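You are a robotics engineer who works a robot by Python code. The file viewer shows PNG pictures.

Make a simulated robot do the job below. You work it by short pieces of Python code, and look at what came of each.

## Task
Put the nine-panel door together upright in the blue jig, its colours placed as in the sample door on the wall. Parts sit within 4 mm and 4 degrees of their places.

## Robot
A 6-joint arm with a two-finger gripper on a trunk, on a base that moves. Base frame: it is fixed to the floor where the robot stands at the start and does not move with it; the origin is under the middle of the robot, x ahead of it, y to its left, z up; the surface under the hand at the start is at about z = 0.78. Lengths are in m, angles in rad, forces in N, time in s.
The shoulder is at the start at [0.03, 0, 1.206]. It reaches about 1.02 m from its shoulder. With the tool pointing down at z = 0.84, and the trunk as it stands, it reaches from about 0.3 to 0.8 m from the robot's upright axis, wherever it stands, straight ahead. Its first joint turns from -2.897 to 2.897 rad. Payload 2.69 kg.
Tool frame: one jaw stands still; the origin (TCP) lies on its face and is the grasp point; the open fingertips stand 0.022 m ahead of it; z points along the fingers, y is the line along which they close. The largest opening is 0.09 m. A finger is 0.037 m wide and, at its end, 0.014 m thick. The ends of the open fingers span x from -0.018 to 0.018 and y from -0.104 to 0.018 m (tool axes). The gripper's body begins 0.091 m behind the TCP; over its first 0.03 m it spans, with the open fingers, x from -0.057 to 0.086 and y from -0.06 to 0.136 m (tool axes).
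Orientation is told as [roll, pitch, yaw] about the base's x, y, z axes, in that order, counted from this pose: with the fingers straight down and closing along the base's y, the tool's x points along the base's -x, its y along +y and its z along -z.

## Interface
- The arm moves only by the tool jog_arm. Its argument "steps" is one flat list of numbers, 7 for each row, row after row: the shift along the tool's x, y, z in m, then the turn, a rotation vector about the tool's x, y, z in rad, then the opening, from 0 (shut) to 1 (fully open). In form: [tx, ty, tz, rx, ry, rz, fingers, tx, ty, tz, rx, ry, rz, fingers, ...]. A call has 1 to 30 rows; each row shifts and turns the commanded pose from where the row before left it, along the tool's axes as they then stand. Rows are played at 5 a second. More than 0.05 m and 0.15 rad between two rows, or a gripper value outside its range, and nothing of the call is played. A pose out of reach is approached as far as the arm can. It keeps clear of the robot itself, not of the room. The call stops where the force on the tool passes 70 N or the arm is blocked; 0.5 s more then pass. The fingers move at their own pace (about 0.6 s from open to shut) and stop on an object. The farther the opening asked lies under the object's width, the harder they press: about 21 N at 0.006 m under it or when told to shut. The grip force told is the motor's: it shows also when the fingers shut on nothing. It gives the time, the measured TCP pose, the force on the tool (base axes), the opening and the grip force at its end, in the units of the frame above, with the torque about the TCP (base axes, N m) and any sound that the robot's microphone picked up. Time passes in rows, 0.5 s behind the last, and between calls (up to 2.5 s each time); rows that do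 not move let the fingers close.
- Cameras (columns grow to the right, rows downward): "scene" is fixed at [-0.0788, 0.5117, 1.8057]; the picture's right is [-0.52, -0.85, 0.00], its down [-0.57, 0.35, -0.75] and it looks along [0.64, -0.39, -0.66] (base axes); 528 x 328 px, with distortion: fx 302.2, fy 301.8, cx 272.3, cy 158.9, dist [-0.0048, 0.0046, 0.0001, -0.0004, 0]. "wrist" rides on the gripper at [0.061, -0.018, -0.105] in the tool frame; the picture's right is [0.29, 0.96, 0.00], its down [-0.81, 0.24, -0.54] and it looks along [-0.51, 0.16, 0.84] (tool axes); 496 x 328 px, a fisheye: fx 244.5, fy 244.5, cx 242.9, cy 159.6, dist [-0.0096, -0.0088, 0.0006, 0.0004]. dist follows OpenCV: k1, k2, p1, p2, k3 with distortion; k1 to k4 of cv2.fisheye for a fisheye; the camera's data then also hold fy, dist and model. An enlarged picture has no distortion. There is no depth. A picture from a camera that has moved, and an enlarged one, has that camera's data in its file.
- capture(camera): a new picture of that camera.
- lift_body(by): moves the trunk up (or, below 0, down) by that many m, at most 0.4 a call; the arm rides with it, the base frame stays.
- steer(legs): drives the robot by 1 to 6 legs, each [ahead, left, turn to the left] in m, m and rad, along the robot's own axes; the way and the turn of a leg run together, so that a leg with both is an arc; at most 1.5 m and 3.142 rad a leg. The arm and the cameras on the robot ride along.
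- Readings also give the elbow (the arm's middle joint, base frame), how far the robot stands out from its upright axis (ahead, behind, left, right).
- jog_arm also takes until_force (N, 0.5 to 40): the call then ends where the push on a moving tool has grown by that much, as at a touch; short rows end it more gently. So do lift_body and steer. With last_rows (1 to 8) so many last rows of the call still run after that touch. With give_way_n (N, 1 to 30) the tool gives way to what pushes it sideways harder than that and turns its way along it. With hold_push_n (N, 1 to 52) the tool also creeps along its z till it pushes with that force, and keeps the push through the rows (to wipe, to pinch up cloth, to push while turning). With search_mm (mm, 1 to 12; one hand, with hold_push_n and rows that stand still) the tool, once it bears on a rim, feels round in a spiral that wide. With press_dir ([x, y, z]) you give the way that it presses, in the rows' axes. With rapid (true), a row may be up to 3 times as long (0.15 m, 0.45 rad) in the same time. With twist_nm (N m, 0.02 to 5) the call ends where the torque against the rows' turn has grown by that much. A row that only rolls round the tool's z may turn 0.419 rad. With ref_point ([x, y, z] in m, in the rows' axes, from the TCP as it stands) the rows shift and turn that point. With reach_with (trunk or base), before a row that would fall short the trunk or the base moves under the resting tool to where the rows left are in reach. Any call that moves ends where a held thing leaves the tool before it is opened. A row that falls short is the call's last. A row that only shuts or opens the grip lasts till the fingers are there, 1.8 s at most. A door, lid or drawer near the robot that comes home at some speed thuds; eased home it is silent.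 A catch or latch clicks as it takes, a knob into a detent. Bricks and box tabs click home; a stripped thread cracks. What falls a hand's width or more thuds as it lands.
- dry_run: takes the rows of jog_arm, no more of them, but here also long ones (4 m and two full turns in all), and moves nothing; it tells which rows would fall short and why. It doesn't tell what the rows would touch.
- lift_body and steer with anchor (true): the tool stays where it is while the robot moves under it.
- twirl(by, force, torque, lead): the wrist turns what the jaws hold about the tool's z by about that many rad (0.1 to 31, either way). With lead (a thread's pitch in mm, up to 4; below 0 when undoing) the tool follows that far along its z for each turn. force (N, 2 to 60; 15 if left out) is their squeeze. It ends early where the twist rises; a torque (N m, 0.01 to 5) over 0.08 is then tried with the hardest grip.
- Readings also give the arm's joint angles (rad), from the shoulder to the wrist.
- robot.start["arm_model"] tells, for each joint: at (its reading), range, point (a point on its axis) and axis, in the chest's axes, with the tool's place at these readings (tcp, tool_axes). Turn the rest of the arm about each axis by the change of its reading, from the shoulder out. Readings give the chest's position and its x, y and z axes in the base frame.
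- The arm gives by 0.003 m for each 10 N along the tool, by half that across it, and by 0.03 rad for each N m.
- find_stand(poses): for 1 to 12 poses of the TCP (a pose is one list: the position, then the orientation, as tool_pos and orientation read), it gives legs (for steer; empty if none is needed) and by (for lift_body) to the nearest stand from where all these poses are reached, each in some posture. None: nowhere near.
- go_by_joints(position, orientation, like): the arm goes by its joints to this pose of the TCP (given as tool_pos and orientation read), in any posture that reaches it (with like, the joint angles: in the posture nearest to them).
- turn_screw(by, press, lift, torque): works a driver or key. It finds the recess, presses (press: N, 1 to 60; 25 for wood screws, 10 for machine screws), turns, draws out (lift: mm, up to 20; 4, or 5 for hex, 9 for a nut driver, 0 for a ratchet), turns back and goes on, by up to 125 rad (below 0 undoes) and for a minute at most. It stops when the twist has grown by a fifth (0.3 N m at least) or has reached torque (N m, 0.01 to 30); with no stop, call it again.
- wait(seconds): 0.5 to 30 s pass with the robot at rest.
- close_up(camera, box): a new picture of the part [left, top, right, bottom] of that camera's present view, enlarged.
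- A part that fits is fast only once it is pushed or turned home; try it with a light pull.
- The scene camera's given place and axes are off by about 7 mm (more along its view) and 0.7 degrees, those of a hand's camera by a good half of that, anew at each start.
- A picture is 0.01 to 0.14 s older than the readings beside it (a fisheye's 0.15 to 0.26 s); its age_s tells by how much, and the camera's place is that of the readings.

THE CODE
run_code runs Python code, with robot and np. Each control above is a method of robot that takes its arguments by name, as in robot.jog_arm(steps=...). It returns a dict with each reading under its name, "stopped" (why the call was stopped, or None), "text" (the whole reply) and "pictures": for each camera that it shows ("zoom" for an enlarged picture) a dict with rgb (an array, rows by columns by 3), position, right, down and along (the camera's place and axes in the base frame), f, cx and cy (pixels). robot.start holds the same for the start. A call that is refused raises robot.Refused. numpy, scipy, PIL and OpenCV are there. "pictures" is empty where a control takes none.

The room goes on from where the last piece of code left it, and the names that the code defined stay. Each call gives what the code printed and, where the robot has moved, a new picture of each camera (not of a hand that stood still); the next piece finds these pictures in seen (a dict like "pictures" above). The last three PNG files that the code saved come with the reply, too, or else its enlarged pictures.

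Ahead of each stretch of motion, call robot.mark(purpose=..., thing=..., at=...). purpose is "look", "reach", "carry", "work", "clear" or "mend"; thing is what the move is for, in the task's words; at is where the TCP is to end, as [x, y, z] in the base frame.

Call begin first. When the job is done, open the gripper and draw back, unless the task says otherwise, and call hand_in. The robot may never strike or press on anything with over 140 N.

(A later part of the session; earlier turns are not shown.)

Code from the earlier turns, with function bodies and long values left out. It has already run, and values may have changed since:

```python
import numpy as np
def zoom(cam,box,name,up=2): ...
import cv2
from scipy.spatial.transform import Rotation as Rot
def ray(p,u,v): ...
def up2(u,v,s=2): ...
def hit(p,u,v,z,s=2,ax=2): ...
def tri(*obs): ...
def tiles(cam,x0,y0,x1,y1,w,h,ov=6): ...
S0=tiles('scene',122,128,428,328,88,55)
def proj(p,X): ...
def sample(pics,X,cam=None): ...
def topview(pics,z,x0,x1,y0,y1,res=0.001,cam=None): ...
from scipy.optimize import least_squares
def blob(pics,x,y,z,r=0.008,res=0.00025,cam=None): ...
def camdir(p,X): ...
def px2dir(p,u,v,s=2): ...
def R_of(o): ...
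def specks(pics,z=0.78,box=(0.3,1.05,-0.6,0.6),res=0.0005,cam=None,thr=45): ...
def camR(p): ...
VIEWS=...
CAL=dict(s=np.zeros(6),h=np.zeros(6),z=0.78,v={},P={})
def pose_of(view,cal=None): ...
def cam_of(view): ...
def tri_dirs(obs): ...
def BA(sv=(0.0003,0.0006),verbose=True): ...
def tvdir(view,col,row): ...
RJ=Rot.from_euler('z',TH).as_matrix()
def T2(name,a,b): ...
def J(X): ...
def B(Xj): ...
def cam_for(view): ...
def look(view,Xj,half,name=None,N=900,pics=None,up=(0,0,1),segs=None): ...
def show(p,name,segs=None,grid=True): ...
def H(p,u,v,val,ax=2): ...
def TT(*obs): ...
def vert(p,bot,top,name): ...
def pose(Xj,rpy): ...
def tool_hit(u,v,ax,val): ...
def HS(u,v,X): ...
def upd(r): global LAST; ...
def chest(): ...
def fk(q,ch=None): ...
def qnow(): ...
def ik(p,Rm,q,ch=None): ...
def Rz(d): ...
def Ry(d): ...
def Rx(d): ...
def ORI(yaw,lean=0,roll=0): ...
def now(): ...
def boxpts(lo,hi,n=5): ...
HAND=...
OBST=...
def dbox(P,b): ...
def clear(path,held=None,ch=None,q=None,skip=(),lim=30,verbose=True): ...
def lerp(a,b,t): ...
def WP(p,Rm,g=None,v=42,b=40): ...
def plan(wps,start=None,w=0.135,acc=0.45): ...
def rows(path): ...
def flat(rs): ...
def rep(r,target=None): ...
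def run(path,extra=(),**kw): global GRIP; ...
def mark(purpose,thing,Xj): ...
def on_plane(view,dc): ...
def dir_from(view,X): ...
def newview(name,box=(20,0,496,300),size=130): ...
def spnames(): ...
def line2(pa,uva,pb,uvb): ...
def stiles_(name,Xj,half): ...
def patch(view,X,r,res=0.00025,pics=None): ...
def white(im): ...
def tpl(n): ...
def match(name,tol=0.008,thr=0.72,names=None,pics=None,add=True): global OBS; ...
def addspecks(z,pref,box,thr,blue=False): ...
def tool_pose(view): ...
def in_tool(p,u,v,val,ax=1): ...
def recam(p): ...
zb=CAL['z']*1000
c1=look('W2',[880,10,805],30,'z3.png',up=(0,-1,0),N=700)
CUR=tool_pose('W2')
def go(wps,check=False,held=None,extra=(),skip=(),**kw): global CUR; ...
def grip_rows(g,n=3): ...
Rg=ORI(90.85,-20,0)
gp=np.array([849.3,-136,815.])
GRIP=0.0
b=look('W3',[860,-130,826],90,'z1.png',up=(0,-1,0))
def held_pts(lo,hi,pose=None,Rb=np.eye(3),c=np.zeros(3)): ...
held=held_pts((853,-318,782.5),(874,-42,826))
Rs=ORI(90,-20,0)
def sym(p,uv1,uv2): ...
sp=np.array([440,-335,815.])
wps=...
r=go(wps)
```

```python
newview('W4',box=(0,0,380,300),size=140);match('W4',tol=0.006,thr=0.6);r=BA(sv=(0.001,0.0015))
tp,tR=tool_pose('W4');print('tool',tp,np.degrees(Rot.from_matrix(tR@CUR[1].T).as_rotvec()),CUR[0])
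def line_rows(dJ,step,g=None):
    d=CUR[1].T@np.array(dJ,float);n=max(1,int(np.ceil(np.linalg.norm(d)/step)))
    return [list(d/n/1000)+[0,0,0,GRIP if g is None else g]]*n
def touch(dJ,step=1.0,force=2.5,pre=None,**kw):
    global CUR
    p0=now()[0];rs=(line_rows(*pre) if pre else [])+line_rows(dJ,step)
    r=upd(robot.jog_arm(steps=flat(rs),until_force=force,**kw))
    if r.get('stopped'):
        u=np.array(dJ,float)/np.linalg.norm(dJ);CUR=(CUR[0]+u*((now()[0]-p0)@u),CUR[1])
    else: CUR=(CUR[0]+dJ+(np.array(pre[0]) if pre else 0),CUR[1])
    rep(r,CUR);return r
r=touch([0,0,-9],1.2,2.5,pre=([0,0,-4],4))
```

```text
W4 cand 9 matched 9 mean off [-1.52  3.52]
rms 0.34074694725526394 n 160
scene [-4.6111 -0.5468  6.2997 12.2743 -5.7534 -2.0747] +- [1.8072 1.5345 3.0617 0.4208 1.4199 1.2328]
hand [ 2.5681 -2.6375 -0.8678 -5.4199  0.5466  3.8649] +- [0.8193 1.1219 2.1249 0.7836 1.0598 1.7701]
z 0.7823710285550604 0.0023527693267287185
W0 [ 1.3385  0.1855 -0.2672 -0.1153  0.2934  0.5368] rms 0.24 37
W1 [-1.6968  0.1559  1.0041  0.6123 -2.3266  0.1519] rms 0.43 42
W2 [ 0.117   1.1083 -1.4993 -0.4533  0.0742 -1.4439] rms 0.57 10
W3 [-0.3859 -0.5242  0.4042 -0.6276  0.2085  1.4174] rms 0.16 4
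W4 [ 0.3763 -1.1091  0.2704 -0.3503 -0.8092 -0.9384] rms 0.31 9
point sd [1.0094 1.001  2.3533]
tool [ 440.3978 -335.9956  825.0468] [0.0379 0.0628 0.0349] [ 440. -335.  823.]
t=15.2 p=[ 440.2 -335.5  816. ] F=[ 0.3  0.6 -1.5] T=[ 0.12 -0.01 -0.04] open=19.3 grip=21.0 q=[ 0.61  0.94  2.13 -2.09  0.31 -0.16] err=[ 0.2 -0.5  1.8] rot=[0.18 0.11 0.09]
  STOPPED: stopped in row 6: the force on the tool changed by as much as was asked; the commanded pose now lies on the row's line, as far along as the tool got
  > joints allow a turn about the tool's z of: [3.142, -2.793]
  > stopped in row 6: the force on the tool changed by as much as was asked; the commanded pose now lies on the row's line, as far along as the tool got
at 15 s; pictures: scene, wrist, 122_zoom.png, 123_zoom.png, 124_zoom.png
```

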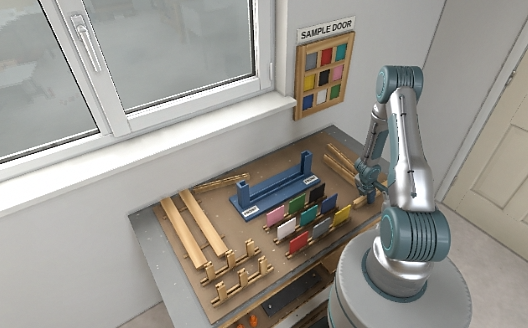

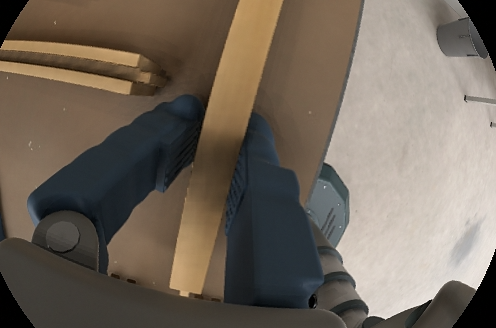

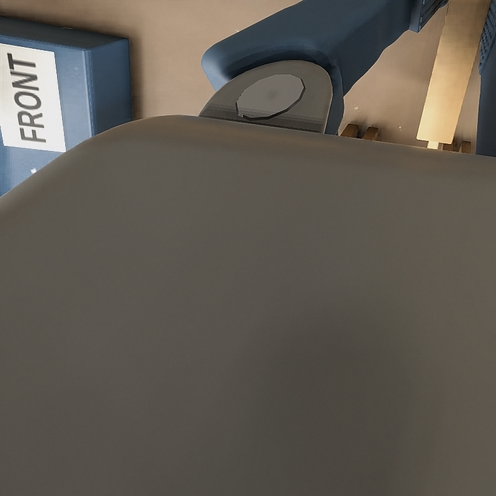

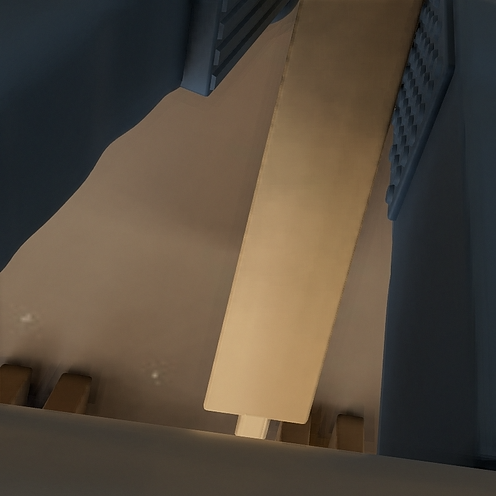

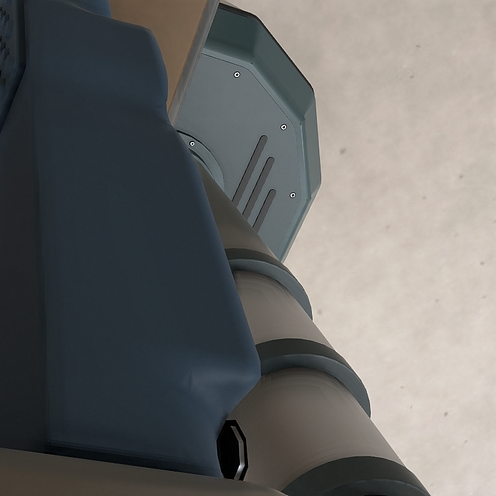

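```python
zb=CAL['z']*1000
HAND['pod']=boxpts((-42,60,-200),(42,180,-85),7)
recam(c1);a=look('S',[920,140,795],150,pics=S0)
print([H(c1,*uv,zb+28) for uv in [(297,417),(517,475)]])
a1=look('S',[938,270,800],30,'z1.png',pics=S0,N=700)
mL_R=H(c1,517,475,zb+28);ang=-13.9;dL=Rz(ang)@[0,1,0];nL=Rz(ang)@[1,0,0]
gp=mL_R+dL*38-nL*3.0;gp[2]=zb+27.5;Rg=ORI(90+ang,22,0);print(gp)
p0,R0_=CUR
wps=[WP(p0+[-2,0,45],R0_,v=25,b=25),WP([470,-290,985],ORI(88,-8),b=80),WP([790,-10,1000],ORI(80,15,-3),b=70),WP(gp-Rg[:,2]*60-nL*7,Rg,v=34)]
path=go(wps,check=True);clear(plan([WP(gp,Rg)],start=path[-1][:2]),lim=40)
```

```text
[array([883. ,  13.5, 810.4]), array([864.2,  18.2, 810.4])]
[870.4165  55.8079 809.871 ]
rows 21
ikerr 0.0001 qmin [ 0.01  0.56  0.91 -2.09  0.24 -1.91] qmax [ 0.61  1.3   2.18  0.48  0.92 -0.16] dq 0.62 {('body', 'sill'): (4, 20)}
ikerr 0.0001 qmin [-0.02  1.3   0.73  0.47  0.92 -1.7 ] qmax [ 0.01  1.46  0.91  0.48  0.94 -1.66] dq 0.07 {('body', 'sill'): (12, 0), ('wrist', 'sill'): (26, 4), ('pod', 'postL'): (9, 4), ('body', 'wall'): (33, 4), ('neck', 'sill'): (38, 2), ('fore', 'sill'): (37, 4)}
at 15 s; pictures: z1.png
```

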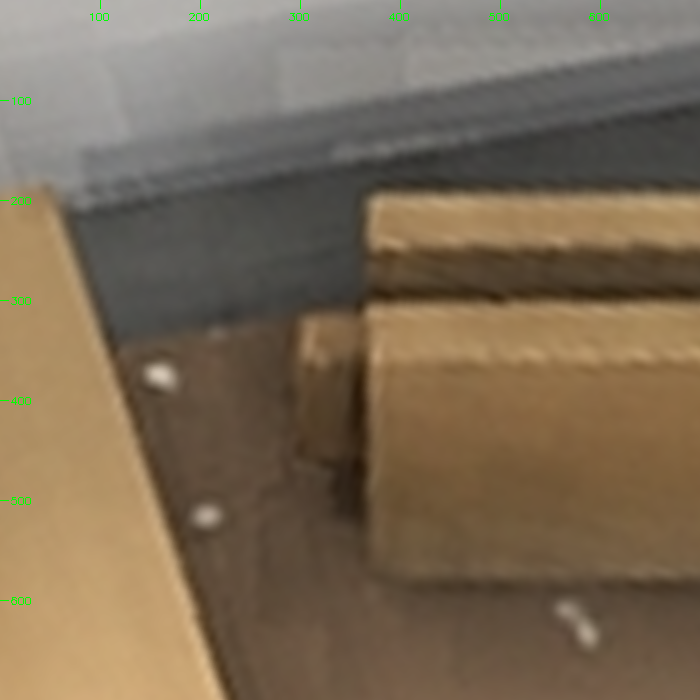

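```python
HAND['body']=boxpts((-57,-65,-150),(57,60,-91),7)
Pl=H(a1,370,362,zb+28);d_=Pl-mL_R;ang=-np.degrees(np.arctan2(d_[0],d_[1]));print(Pl,ang,np.linalg.norm(d_))
dL=Rz(ang)@[0,1,0];nL=Rz(ang)@[1,0,0]
gp=mL_R+dL*32-nL*3.0;gp[2]=zb+27.5;Rg=ORI(90+ang,22,0)
wps=[WP(p0+[-2,0,40],R0_,v=25,b=20),WP([560,-290,975],ORI(89,-14),b=90),WP([770,-40,1005],ORI(80,13,-3),b=70),WP(gp-Rg[:,2]*60-nL*7,Rg,v=34)]
GRIP=0.40
path=go(wps,check=True)
mark('clear','top rail',p0+[-2,0,40])
r=upd(robot.jog_arm(steps=flat(grip_rows(0.40,1))));rep(r)
mark('reach','middle rail',gp)
r=go(wps)
```

```text
[926.  271.2 810.4] -13.726770298363718 260.4385532136131
rows 20
ikerr 0.0001 qmin [ 0.02  0.66  0.92 -2.09  0.26 -1.77] qmax [ 0.61  1.3   2.16  0.48  0.93 -0.16] dq 0.44 {('body', 'sill'): (22, 20)}
t=15.8 p=[ 440.4 -335.9  815.8] F=[-0.9 -0.1  0.5] T=[-0.01  0.03 -0.03] open=36.4 grip=0.1 q=[ 0.61  0.94  2.13 -2.08  0.31 -0.17]
  > mean force: [-0.06, -0.14, 0.46]
  > joints allow a turn about the tool's z of: [3.142, -2.793]
t=20.9 p=[858.3  29.6 868.6] F=[-0.5  0.3 -0.8] T=[0.03 0.01 0.  ] open=36.4 grip=0.1 q=[ 0.02  1.27  0.95  0.49  0.92 -1.72] err=[ 1.6 -0.2  3.1] rot=[-0.05  0.01 -0.13]
  > joints allow a turn about the tool's z of: [4.712, -1.222]
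at 21 s; pictures: scene, wrist
```

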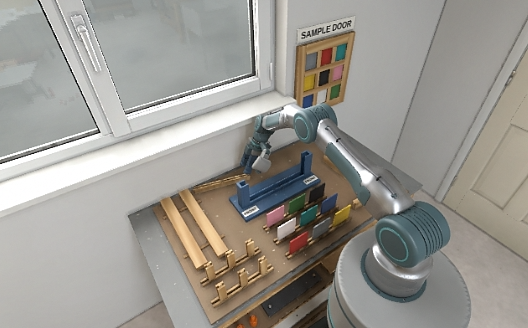

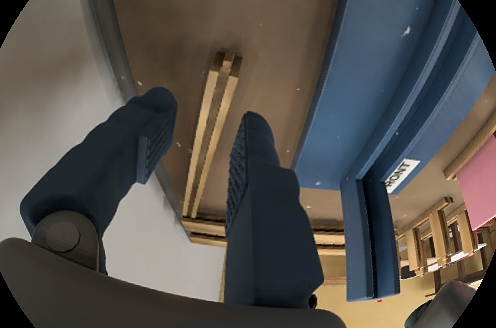

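```python
def blank(name='z1.png'): pass
def loc(name,box=(20,0,496,300),size=130,tol=0.006):
    newview(name,box,size);match(name,tol=tol,thr=0.6);BA(sv=(0.001,0.0015),verbose=False)
    match(name,tol=0.003,thr=0.6);r=BA(sv=(0.001,0.0015),verbose=False)
    tp,tR=tool_pose(name);print('hand',(CAL['h']*1000).round(2),'z',round(CAL['z']*1000,2),'rms',np.sqrt((r**2).mean()).round(2))
    print('vision',tp.round(1),'minus CUR',(tp-CUR[0]).round(1),np.degrees(Rot.from_matrix(tR@CUR[1].T).as_rotvec()).round(2),'e',(CAL['v'].get(name,np.zeros(6))*1000).round(1))
    return tp,tR
tp,tR=loc('W5')
a=look('W5',[880,50,800],70,'z1.png',up=(0,-1,0))
b=look('W5',[733,130,865],90,'z2.png',up=(0,0,1))
c=look('W5',[850,300,800],130,'z3.png',up=(0,0,1))
```

```text
W5 cand 5 matched 5 mean off [-0.69  5.2 ]
W5 cand 6 matched 6 mean off [-0.01  0.09]
hand [ 3.29 -1.52 -3.98 -5.35  0.91  4.22] z 785.64 rms 0.34
vision [858.3  28.7 868. ] minus CUR [ 1.5 -1.2  2.5] [-0.1   0.07 -0.05] e [ 0.2 -0.9 -0.5 -0.8  1.   1.2]
at 21 s; pictures: z1.png, z2.png, z3.png
```

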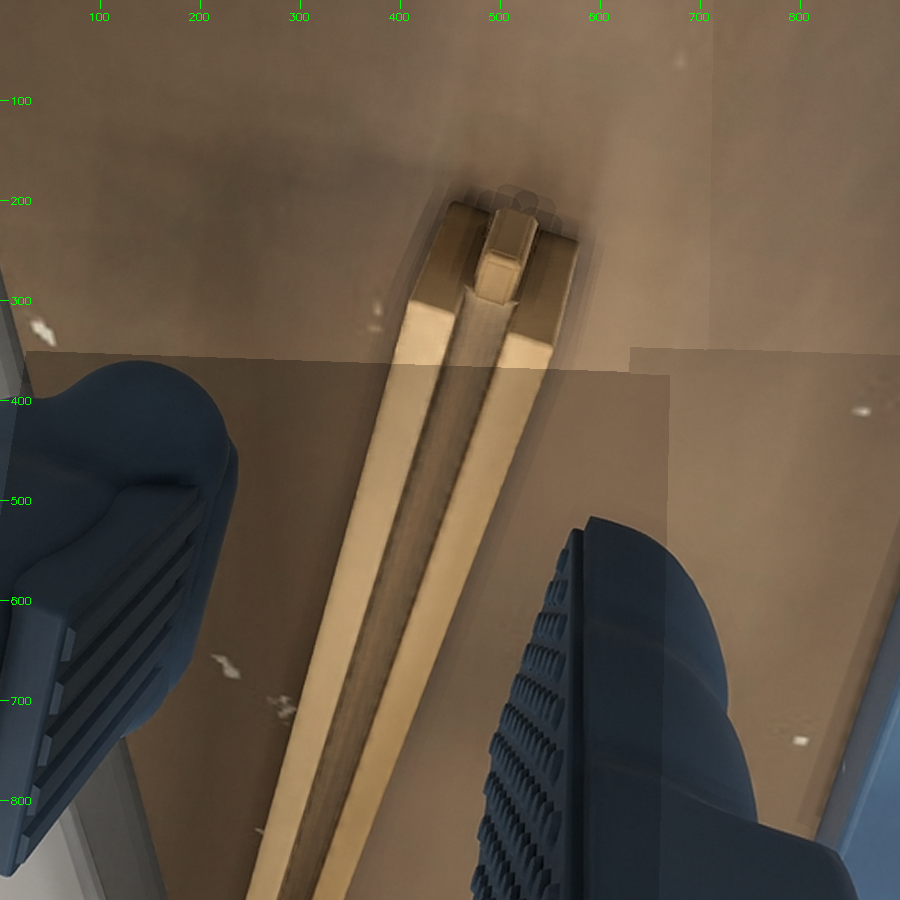

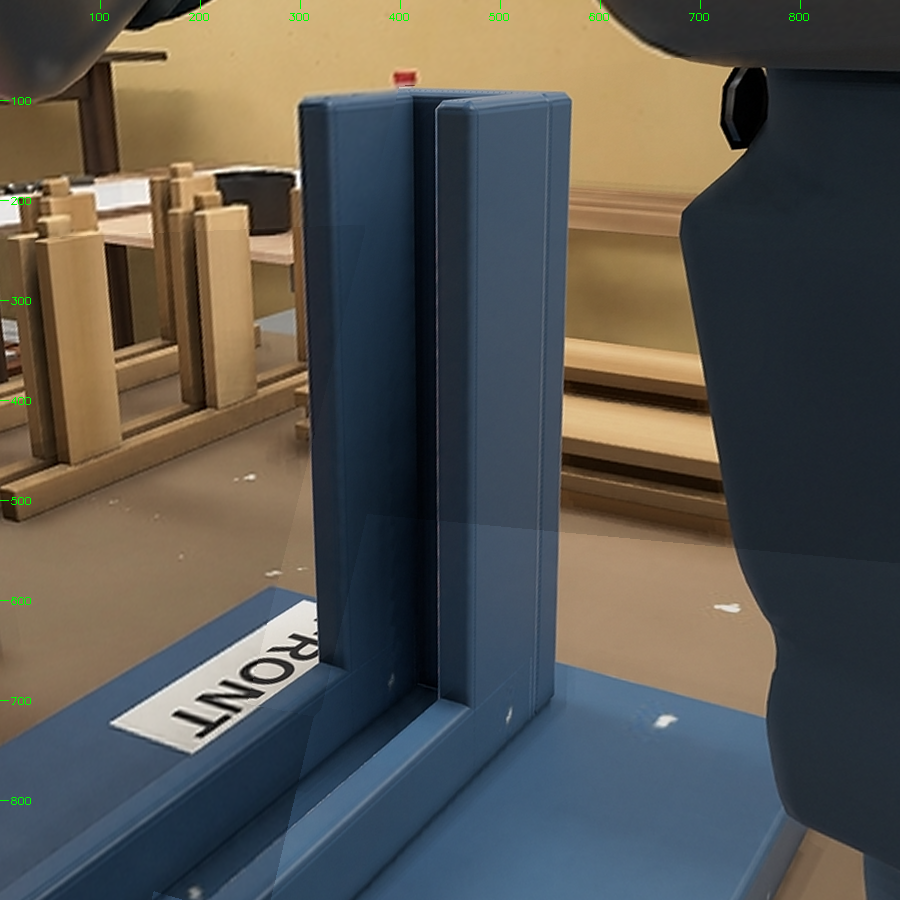

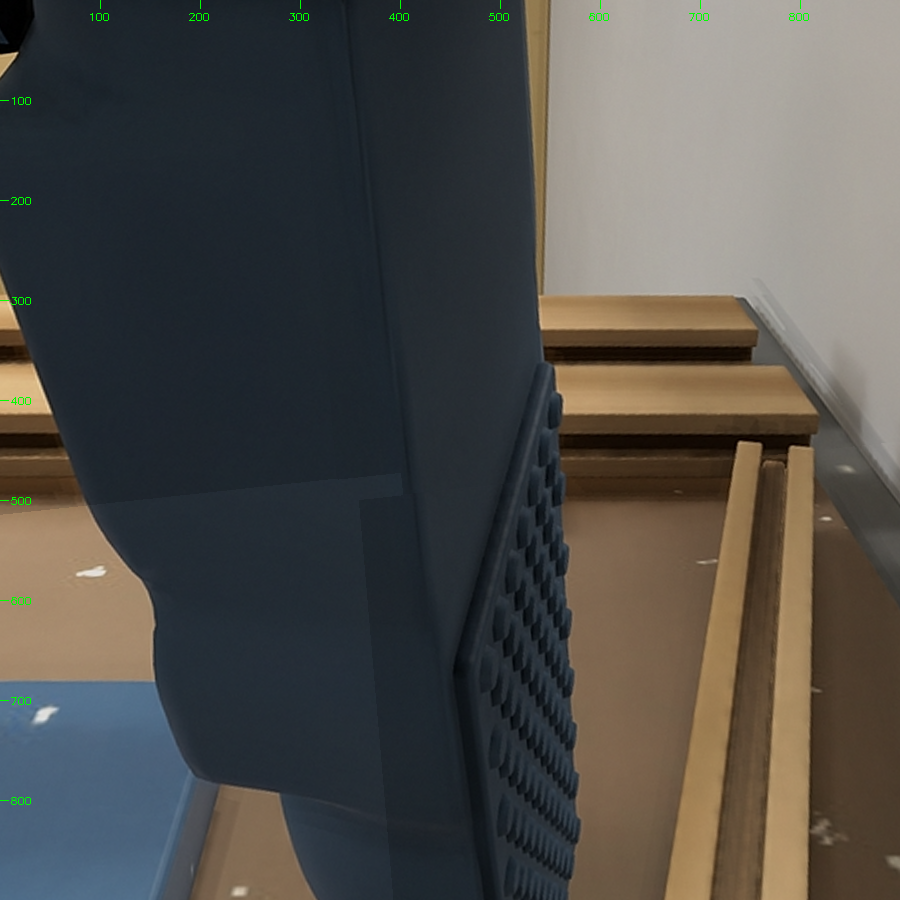

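```python
zb=CAL['z']*1000
b3=look('W3',[860,-130,826],90,up=(0,-1,0))
f1=look('W5',tp+tR@[0,0,-12],38,'z1.png',up=tR@[0,0,1],N=900)
print([H(a,*uv,zb+28) for uv in [(409,299),(553,346),(248,898),(345,898)]])
print([H(c,*uv,zb+28) for uv in [(740,443),(813,448)]])
```

```text
[array([882.5,  14. , 813.6]), array([863.5,  18.7, 813.6]), array([921.5, 171.9, 813.6]), array([899.5, 164.2, 813.6])]
[array([926.9, 269.6, 813.6]), array([945.4, 265.9, 813.6])]
at 21 s; pictures: z1.png
```

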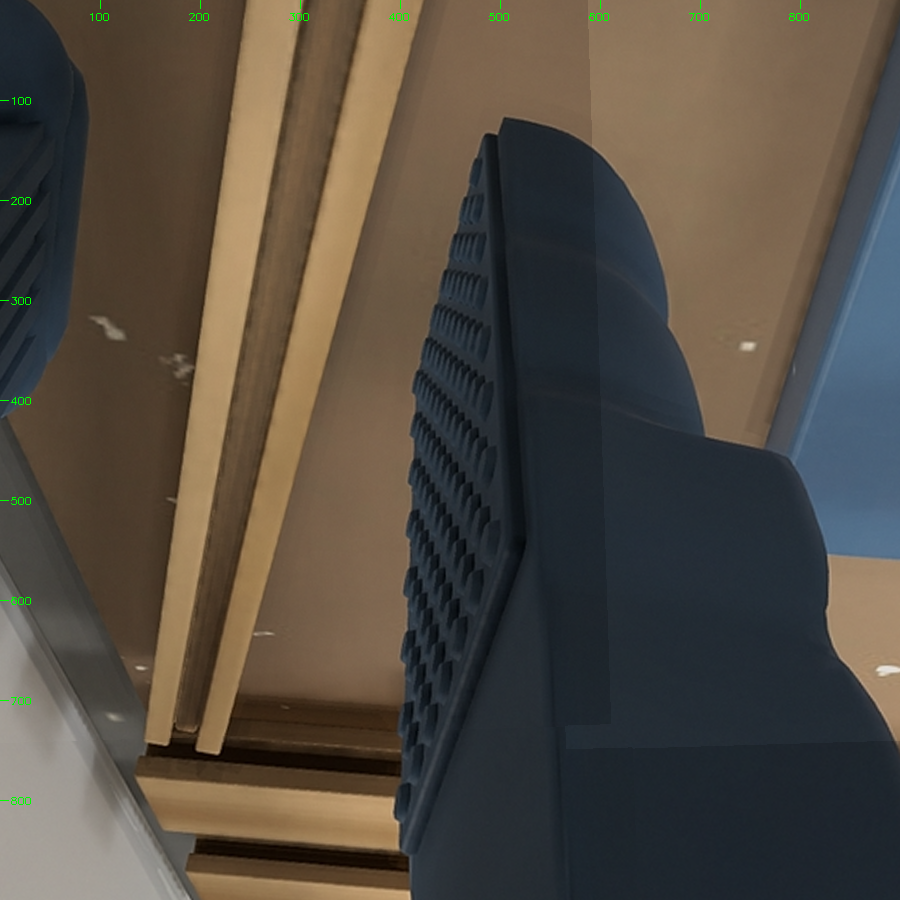

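```python
s_=sym(f1,(511,543),(403,848));print(s_)
print('pad tip',[in_tool(f1,485,136,x,0) for x in (s_[0][0],s_[0][0]-3)],in_tool(f1,485,136,s_[0][1],1),'far tip',in_tool(f1,415,375,-s_[0][0],0),sym(f1,(485,136),(415,380)))
print('finger tip',[in_tool(f1,505,118,x,0) for x in (18,15,12)])
tp3,tR3=tool_pose('W3')
print('rail in tool',[(tR3.T@(H(b3,*uv,zb+44.3)-tp3)).round(1) for uv in [(481,20),(361,20),(484,781),(401,787)]])
```

```text
(array([ 14.5,   0.2, -42.2]), np.float64(0.03))
pad tip [array([14.5, -0. , 22. ]), array([11.5,  1. , 29.8])] [13.9  0.2 23.6] far tip [-14.5  -0.3  22.6] (array([14.6, -0.2, 21.7]), np.float64(0.11))
finger tip [array([18. ,  1. , 18.7]), array([15. ,  2.1, 26.8]), array([12. ,  3.2, 34.9])]
rail in tool [array([66.7, -4.8, 10. ]), array([ 66.5, -24.2,   9.9]), array([-74.7,  -4.3, -40.7]), array([-74.8, -23.1, -40.8])]
at 21 s; pictures: none, as the robot has not moved
```

```python
Ms=[];Rs_=[]
for v,V in VIEWS.items():
    Ms.append(R_of(V['ori']).T@(V['pos']-V['tcp'])*1000);Rs_.append(R_of(V['ori']).T@V['R'])
MR=Rot.from_matrix(Rs_).mean().as_matrix()
for v,m,q in zip(VIEWS,Ms,Rs_): print(v,m.round(1),np.degrees(Rot.from_matrix(q@MR.T).as_rotvec()).round(2),(CAL['v'][v]*1000).round(1))
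print(np.mean(Ms,0),MR.T)
MP=np.array([61.,-18,-105])
def tool_pose(view):
    V=VIEWS[view];e=CAL['v'].get(view,np.zeros(6));Rt=RJ.T@Rot.from_rotvec(e[3:]).as_matrix()@V['R']@MR.T
    return J(V['pos']+e[:3])-Rt@MP,Rt
print('camera in tool',MP+MR@CAL['h'][:3]*1000)
print(sym(f1,(511,543),(403,848)),sym(f1,(485,136),(415,380)))
tp3,tR3=tool_pose('W3')
print('rail in tool',[(tR3.T@(H(b3,*uv,zb+44.3)-tp3)).round(1) for uv in [(481,20),(361,20),(484,781),(401,787)]],sym(b3,(519,468),(506,603)))
for v in VIEWS: print(v,tool_pose(v)[0].round(1),(tool_pose(v)[0]-J(VIEWS[v]['tcp'])).round(1))
print(CUR[0])
```

```text
W0 [  61.1  -18.1 -106. ] [-0.09 -0.01  0.  ] [ 1.4  0.2 -0.1 -0.5  0.1  0.3]
W1 [  60.3  -17.  -106.6] [ 0.02 -0.03  0.02] [-1.6  0.2  1.1  0.2 -2.5 -0.1]
W2 [  61.9  -19.5 -107.3] [ 0.04  0.11 -0.01] [ 0.1  1.3 -1.5 -0.2 -0.2 -1.5]
W3 [  59.2  -20.4 -105.9] [-0.05 -0.05  0.07] [-0.5 -0.3  0.3 -0.4  0.2  1.4]
W4 [  59.4  -19.8 -105.8] [ 0.09  0.05 -0.06] [ 0.1 -0.8  0.3 -0.2 -0.9 -1. ]
W5 [  61.   -18.4 -106.3] [-0.01 -0.07 -0.02] [ 0.2 -0.9 -0.5 -0.8  1.   1.2]
[  60.4941  -18.851  -106.3144] [[ 0.2879  0.9577 -0.0001]
 [-0.8077  0.2428 -0.5374]
 [-0.5146  0.1548  0.8434]]
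camera in tool [  65.218   -15.8376 -107.5421]
(array([ 14.6,   0.6, -40.8]), np.float64(0.04)) (array([14.6,  0.3, 23.5]), np.float64(0.12))
rail in tool [array([68.6, -2.5, 10.9]), array([ 68.4, -21.9,  10.8]), array([-72.8,  -1.9, -39.7]), array([-73. , -20.7, -39.8])] (array([ 14.5,  -0.4, -38.8]), np.float64(0.02))
W0 [ 494.5 -197.8 1073.4] [1.3 0.2 0.9]
W1 [ 575.8 -189.3 1074.3] [-0.5  1.2  2.9]
W2 [ 845. -109.  885.] [1.6 1.  1. ]
W3 [ 851.6 -135.   817.1] [1.7 1.9 0.6]
W4 [ 442.  -334.   825.2] [2.  0.8 0.4]
W5 [858.6  28.2 869.3] [ 0.2 -1.4  0.7]
[856.7455  29.8245 865.5021]
at 21 s; pictures: none, as the robot has not moved
```

```python
CUR=tool_pose('W5')
mL_R=np.array([863.5,18.7,813.6]);ang=-14.1;dL=Rz(ang)@[0,1,0];nL=Rz(ang)@[1,0,0]
gp=mL_R+dL*32-nL*1.5;gp[2]=814.5;Rg=ORI(90+ang,22,0)
wps=[WP(gp-Rg[:,2]*22-nL*3,Rg,v=25,b=10),WP(gp,Rg,v=10)]
go(wps,check=True)
mark('reach','middle rail',gp)
r=go(wps)
def close(g=0.0):
    global GRIP
    r=upd(robot.jog_arm(steps=flat(grip_rows(g,1))));GRIP=g;rep(r,CUR);return r
if abs(r['wrist_force'][2])<3: r=close()
```

```text
rows 5
ikerr 0.0001 qmin [-0.01  1.29  0.76  0.48  0.92 -1.71] qmax [ 0.02  1.43  0.92  0.48  0.93 -1.67] dq 0.05 {('body', 'sill'): (19, 0), ('pod', 'postL'): (14, 5), ('wrist', 'sill'): (27, 5)}
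t=22.4 p=[869.2  50.8 814.5] F=[-0.9 -0.4  4.3] T=[0.01 0.02 0.02] open=36.4 grip=0.0 q=[-0.01  1.42  0.79  0.49  0.92 -1.68] err=[-0.6  0.7  0. ] rot=[ 0.31  0.03 -0.05]
  > joints allow a turn about the tool's z of: [4.538, -1.222]
at 22 s; pictures: scene, wrist
```

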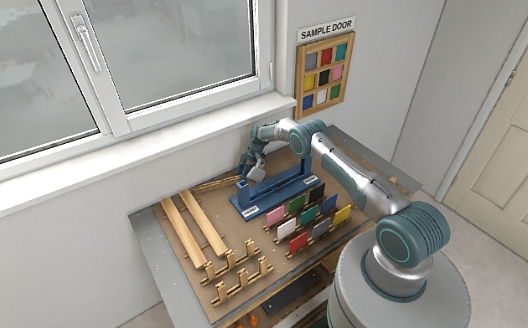

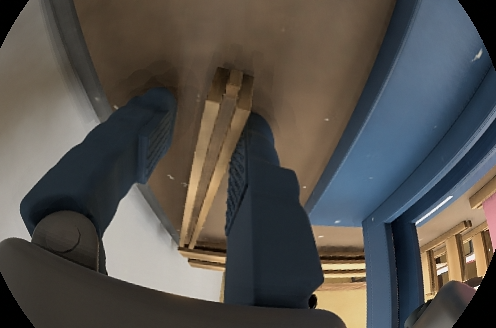

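```python
r=upd(robot.jog_arm(steps=flat(line_rows([0,0,2.5],3)+grip_rows(0.0,1))));GRIP=0.0;CUR=(CUR[0]+[0,0,2.5],CUR[1]);rep(r,CUR)
tp,tR=loc('W6')
a=look('W6',[880,60,810],70,'z1.png',up=(0,-1,0))
c=look('W6',[900,200,800],130,'z2.png',up=(0,0,1))
```

```text
t=23.6 p=[869.4  52.5 816. ] F=[ 0.5 -0.7  0.1] T=[-0.09  0.04 -0.03] open=19.0 grip=20.7 q=[-0.01  1.41  0.8   0.49  0.91 -1.68] err=[-0.5  2.4 -1. ] rot=[ 0.15  0.13 -0.03]
  > joints allow a turn about the tool's z of: [4.538, -1.222]
too few 2
too few 0
hand [ 3.29 -1.52 -3.98 -5.35  0.91  4.22] z 785.64 rms 0.34
vision [871.2  51.7 817. ] minus CUR [1.3 1.6 0. ] [ 0.08  0.15 -0.05] e [0. 0. 0. 0. 0. 0.]
at 24 s; pictures: scene, wrist, z1.png, z2.png
```

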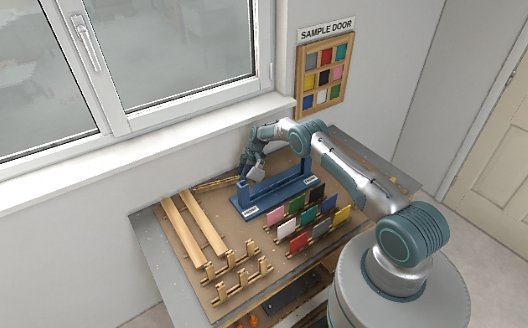

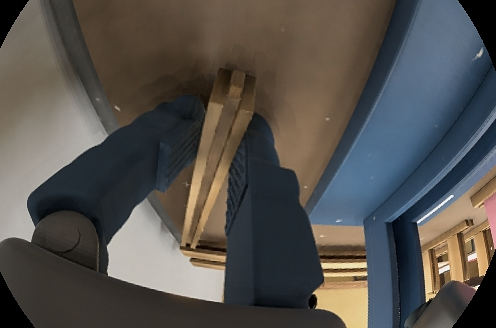

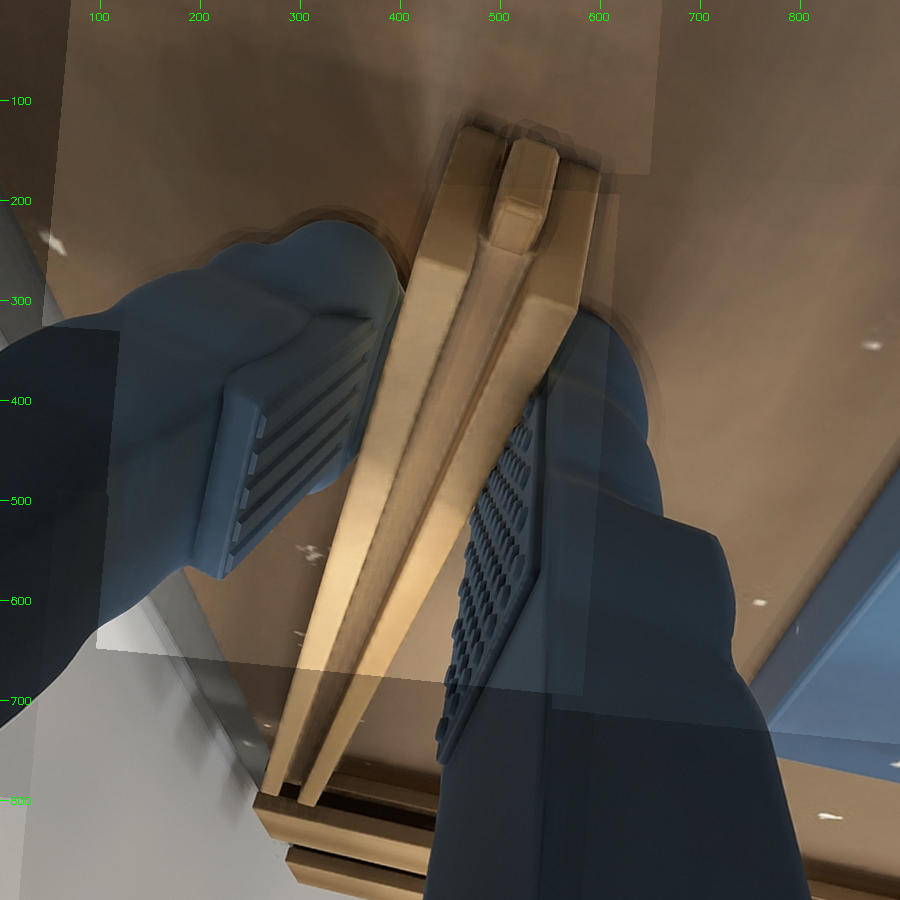

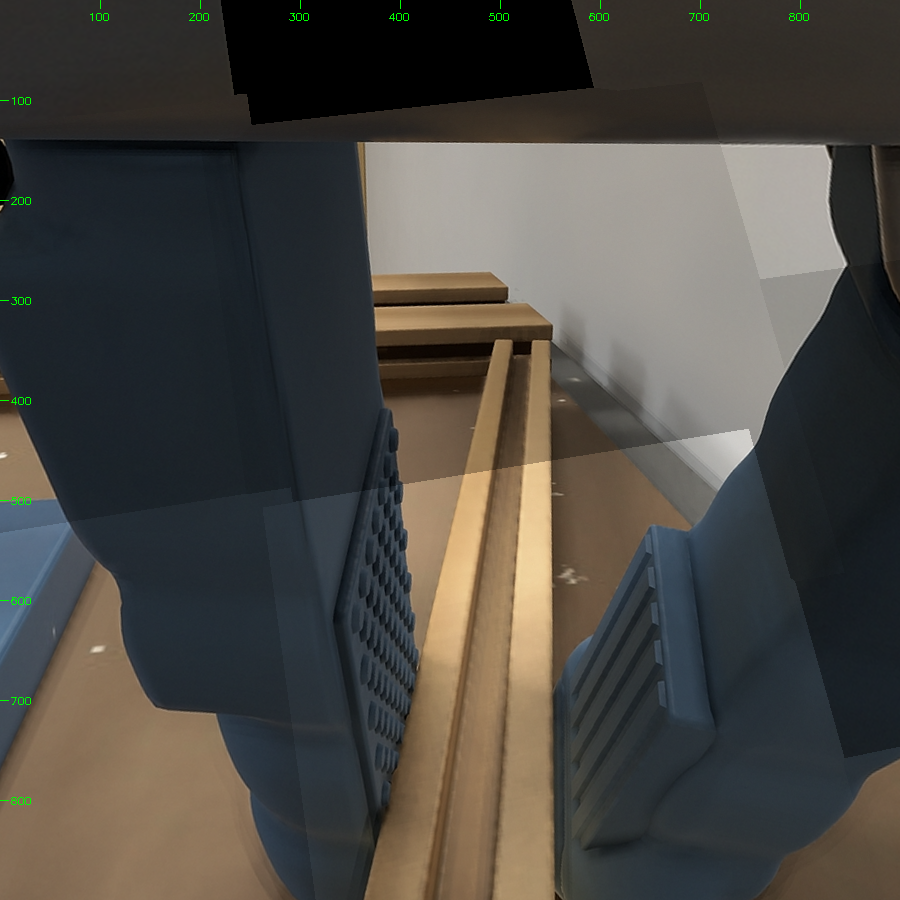

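```python
held=held_pts((0,-6,-28),(20,268,0),Rb=Rz(ang),c=mL_R)
OBST['bench']=((370,-660,0),(990,560,785));OBST['jigbase']=((660,-246,780),(811,169,815));OBST['postL']=((715,110,780),(752,150,932));OBST['postR']=((715,-229,780),(752,-189,932))
OBST['muntins']=((415,210,780),(532,420,882));OBST['panels']=((425,-195,780),(590,115,879))
OBST['stiles']=((570,292,785),(958,426,814));OBST['toprail']=((438,-520,785),(462,-238,830))
Rs=ORI(0,22,0);sp=np.array([685,240,817.])
wps=[WP(CUR[0]+[-4,0,45],Rg,v=30,b=25),WP([805,70,985],ORI(72,22),b=60),WP([700,215,995],ORI(22,22),b=60),WP(sp+[0,0,100],Rs,b=50,v=36),WP(sp+[0,0,7],Rs,v=28)]
path=go(wps,check=True,held=held,skip=('bench',))
```

```text
rows 18
ikerr 0.0001 qmin [-0.52  0.69  0.76 -1.54  0.16 -1.67] qmax [-0.01  1.43  1.85  0.57  0.93  1.96] dq 0.56 {('pod', 'postL'): (14, 0), ('wrist', 'sill'): (27, 0), ('held', 'stiles'): (13, 0), ('body', 'sill'): (22, 2), ('held', 'postL'): (26, 8), ('body', 'postL'): (27, 18)}
at 24 s; pictures: none, as the robot has not moved
```

```python
Rs=ORI(0,22,0);sp=np.array([708,240,817.])
wps=[WP(CUR[0]+[-6,0,50],Rg,v=30,b=25),WP([835,75,915],ORI(74,22),b=40),WP([795,215,915],ORI(45,22),b=50),WP(sp+[8,5,75],ORI(3,22),b=30,v=36),WP(sp+[0,0,7],Rs,v=28)]
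path=go(wps,check=True,held=held,skip=('bench',));print(clear(path,verbose=False).round(2))
```

```text
rows 16
ikerr 0.0001 qmin [-0.5   0.92  0.76 -1.25  0.17 -1.67] qmax [-0.01  1.43  1.71  0.56  0.93  1.65] dq 0.54 {('pod', 'postL'): (14, 0), ('wrist', 'sill'): (27, 0), ('held', 'stiles'): (13, 0), ('body', 'sill'): (24, 2), ('held', 'wall'): (8, 9), ('held', 'postL'): (27, 7), ('body', 'postL'): (25, 16)}
[[-0.01  1.43  0.76  0.48  0.93 -1.67]
 [-0.01  1.4   0.79  0.48  0.93 -1.67]
 [-0.01  1.33  0.87  0.48  0.92 -1.67]
 [-0.02  1.22  1.01  0.49  0.88 -1.67]
 [-0.06  1.12  1.17  0.52  0.8  -1.61]
 [-0.12  1.06  1.29  0.55  0.68 -1.47]
 [-0.19  1.03  1.36  0.56  0.57 -1.31]
 [-0.25  1.    1.43  0.54  0.47 -1.13]
 [-0.3   0.98  1.48  0.5   0.38 -0.92]
 [-0.34  0.96  1.55  0.42  0.29 -0.7 ]
 [-0.38  0.94  1.6   0.26  0.22 -0.4 ]
 [-0.41  0.93  1.65 -0.03  0.18  0.04]
 [-0.45  0.92  1.68 -0.41  0.17  0.57]
 [-0.48  0.93  1.71 -0.74  0.19  1.04]
 [-0.5   0.98  1.7  -0.98  0.18  1.35]
 [-0.5   1.03  1.69 -1.17  0.17  1.56]
 [-0.5   1.05  1.68 -1.25  0.17  1.65]]
at 24 s; pictures: none, as the robot has not moved
```

```python
sp=np.array([700,240,817.])
wps=[WP(CUR[0]+[-6,0,50],Rg,v=30,b=25),WP([830,75,922],ORI(76,22),b=40),WP([775,215,922],ORI(54,22),b=50),WP(sp+[6,6,80],ORI(3,22),b=30,v=30),WP(sp+[0,0,7],Rs,v=24)]
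path=go(wps,check=True,held=held,skip=('bench',),w=0.115)
d_=robot.dry_run(steps=flat(rows(path)))['text'];print(d_)
if 'every row' in d_:
    mark('carry','middle rail',sp);r=go(wps,w=0.115)
```

```text
rows 19
ikerr 0.0001 qmin [-0.5   0.89  0.76 -1.35  0.15 -1.68] qmax [-0.01  1.43  1.74  0.6   0.93  1.76] dq 0.49 {('pod', 'postL'): (14, 0), ('wrist', 'sill'): (27, 0), ('held', 'stiles'): (13, 0), ('body', 'sill'): (24, 3), ('held', 'postL'): (15, 7), ('body', 'postL'): (25, 19)}
every row is in reach
t=28.0 p=[698.5 242.7 824.2] F=[-0.3  0.   0. ] T=[0.02 0.11 0.  ] open=19.0 grip=20.7 q=[-0.51  1.03  1.72 -1.38  0.17  1.8 ] err=[-1.5  2.7  0.2] rot=[ 0.11 -0.   -0.18]
  > joints allow a turn about the tool's z of: [1.222, -4.887]
at 28 s; pictures: scene, wrist
```

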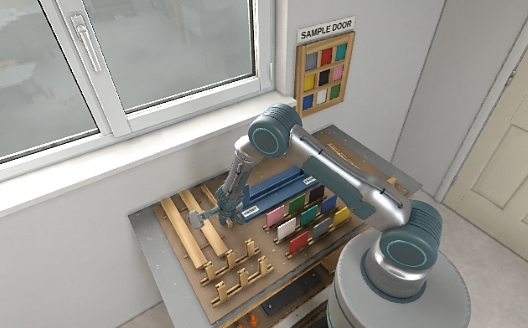

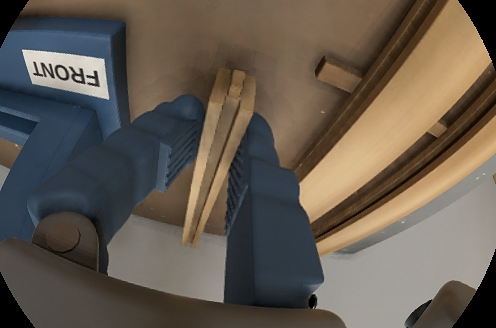

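```python
tp,tR=loc('W7')
r=touch([0,0,-7],1.2,2.5,pre=([0,0,-4],4))
a=look('W7',[760,300,800],170,'z1.png',up=(0,0,1))
```

```text
too few 0
too few 0
hand [ 3.29 -1.52 -3.98 -5.35  0.91  4.22] z 785.64 rms 0.34
vision [698.  242.2 826. ] minus CUR [-2.   2.2  2. ] [-0.02  0.1  -0.21] e [0. 0. 0. 0. 0. 0.]
t=30.1 p=[701.4 243.5 814.9] F=[ 0.3 -0.4  0. ] T=[ 0.02 -0.07  0.  ] open=19.0 grip=20.6 q=[-0.51  1.06  1.71 -1.44  0.17  1.86] err=[1.4 3.5 0.2] rot=[ 0.05 -0.23 -0.03]
  STOPPED: stopped in row 7: the force on the tool changed by as much as was asked; the commanded pose now lies on the row's line, as far along as the tool got
  > joints allow a turn about the tool's z of: [1.222, -4.887]
  > stopped in row 7: the force on the tool changed by as much as was asked; the commanded pose now lies on the row's line, as far along as the tool got
at 30 s; pictures: scene, wrist, z1.png
```

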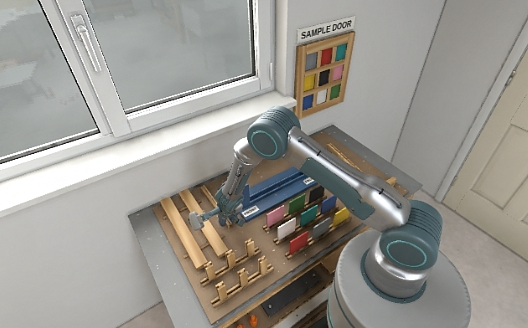

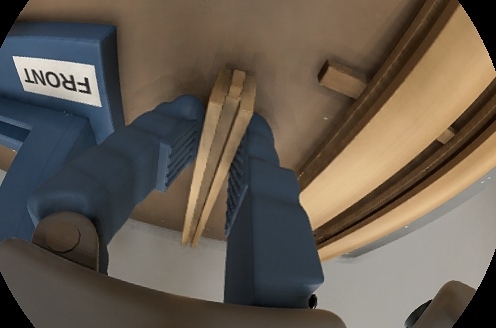

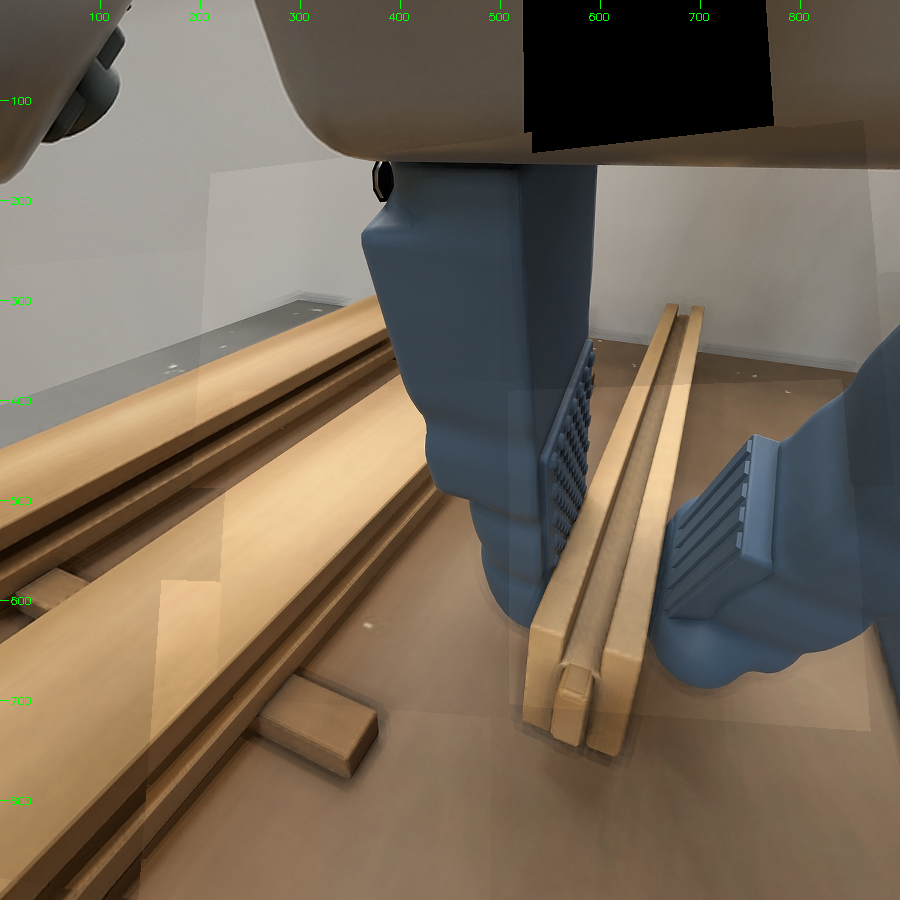

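```python
def sheet(items,name,N=400,cols=3,segs=None):
    """items: (view,Xj,half[,up[,pics]])"""
    ps=[];nr=(len(items)+cols-1)//cols;im=np.zeros((nr*N,cols*N,3),np.uint8)
    for k,it in enumerate(items):
        p=look(it[0],it[1],it[2],N=N,up=it[3] if len(it)>3 and it[3] is not None else (0,0,1),pics=it[4] if len(it)>4 else None)
        t=p['rgb'].copy()
        if segs is not None:
            for a_,b_ in segs:
                u,v,z=proj(p,np.array([B(a_),B(b_)]))
                if (z>0.01).all() and np.abs(u).max()<2e4 and np.abs(v).max()<2e4: cv2.line(t,(int(u[0]*16),int(v[0]*16)),(int(u[1]*16),int(v[1]*16)),(255,0,255),1,cv2.LINE_AA,4)
        r0,c0=k//cols*N,k%cols*N;im[r0:r0+N,c0:c0+N]=t;im[r0,:]=0;im[:,c0]=0
        p['cx']+=c0;p['cy']+=r0;ps.append(p)
    show(dict(rgb=im),name);return ps
def pk(ps,u,v,N=400,cols=3): return (ps[int(v//N)*cols+int(u//N)],u,v)
zb=CAL['z']*1000
sh=sheet([('S',[570,316,805],36),('S',[570,401,805],36),('S',[956,316,805],36),('W0',[570,316,805],36),('W0',[570,401,805],36),('W0',[956,316,805],36),('S',[956,401,805],36),('W5',[956,316,805],36),('W7',[640,285,795],30)],'z1.png')
```

```text
at 30 s; pictures: z1.png
```

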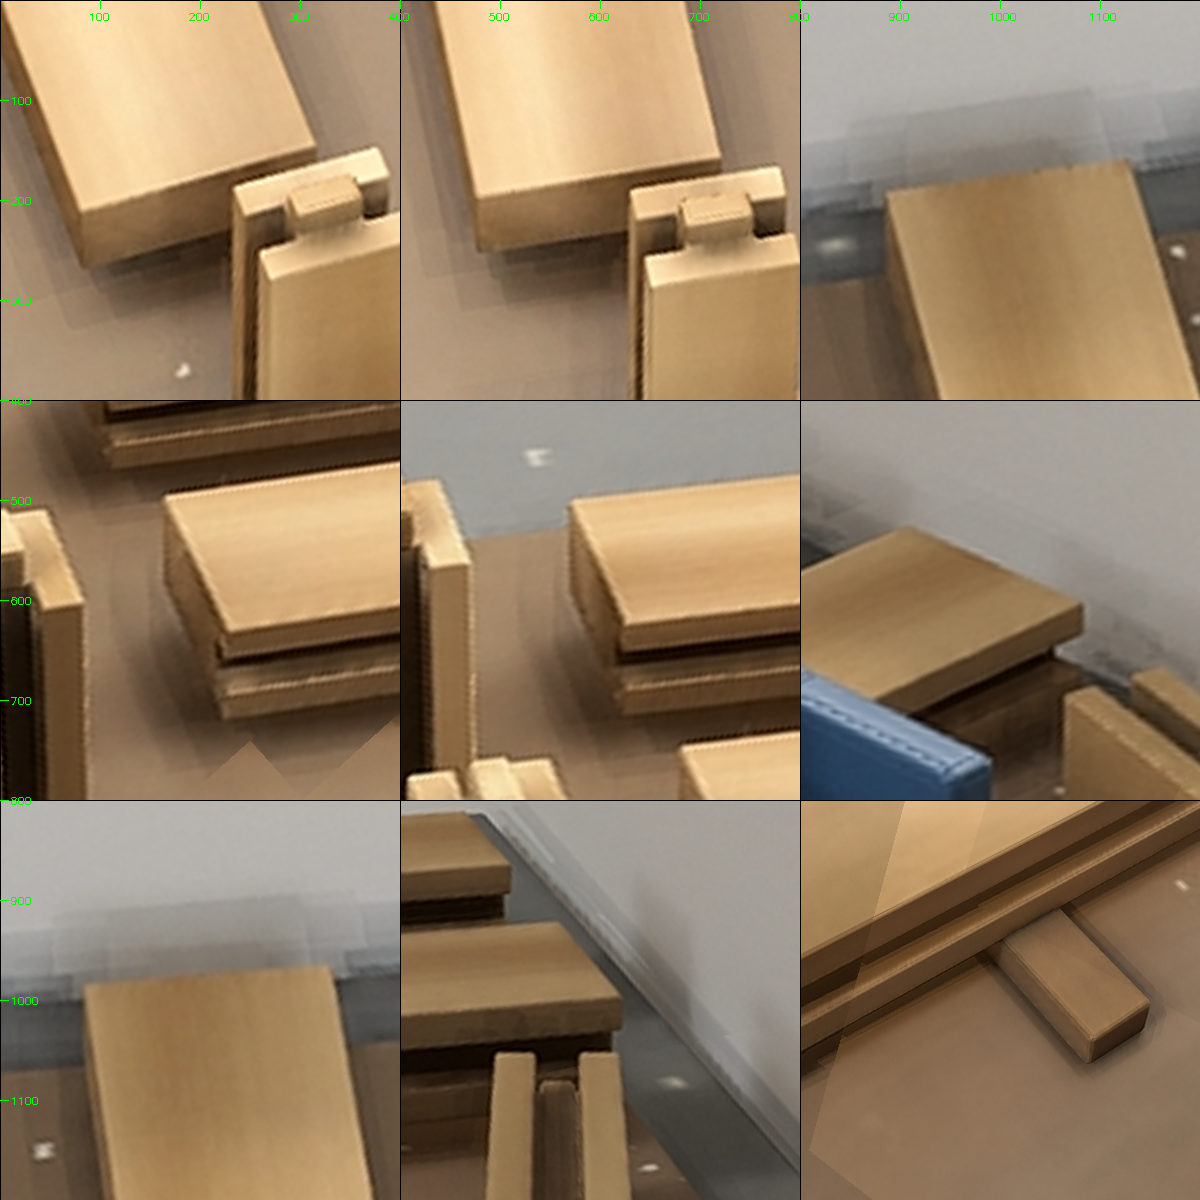

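```python
def TP(ps,name,*uvs):
    X,e=TT(*[pk(ps,*uv) for uv in uvs]);print(name,X,e);return X
def HP(ps,uv,val,ax=2): return H(*pk(ps,*uv),val,ax)
TP(sh,'B near L',(79,212),(164,498));TP(sh,'B near R',(316,146),(226,633));TP(sh,'B near L bot',(85,268),(165,582))
TP(sh,'A near L',(475,196),(569,501));TP(sh,'A near R',(721,157),(623,626))
TP(sh,'B far L',(887,194),(906,526),(557,922));TP(sh,'B far R',(1128,159),(1084,604),(622,998))
print('A far',HP(sh,(84,985),813.5),HP(sh,(331,967),813.5))
sh=sheet([('S',[733,130,930],30),('W0',[733,130,930],30),('W1',[733,130,930],30),('S',[733,-209,930],30),('W0',[733,-209,930],30),('W1',[733,-209,930],30,(1,0,0)),('W2',[733,-209,930],30),('W2',[733,-195,810],30),('W5',[733,120,810],30)],'z1.png')
```

```text
B near L [569.5 338.8 812.6] [0.1, 0.1]
B near R [569.1 294.1 812.9] [0.3, 0.3]
B near L bot [569.2 338.1 794.3] [0.1, 0.1]
A near L [569.7 423.6 813.1] [0.3, 0.3]
A near R [569.4 378.8 812.9] [0.4, 0.4]
B far L [953.3 337.1 813.4] [0.2, 0.1, 0.2]
B far R [953.7 292.9 813.1] [0.1, 0.1, 0.1]
A far [953.6 422.1 813.5] [953.  377.6 813.5]
at 30 s; pictures: z1.png
```

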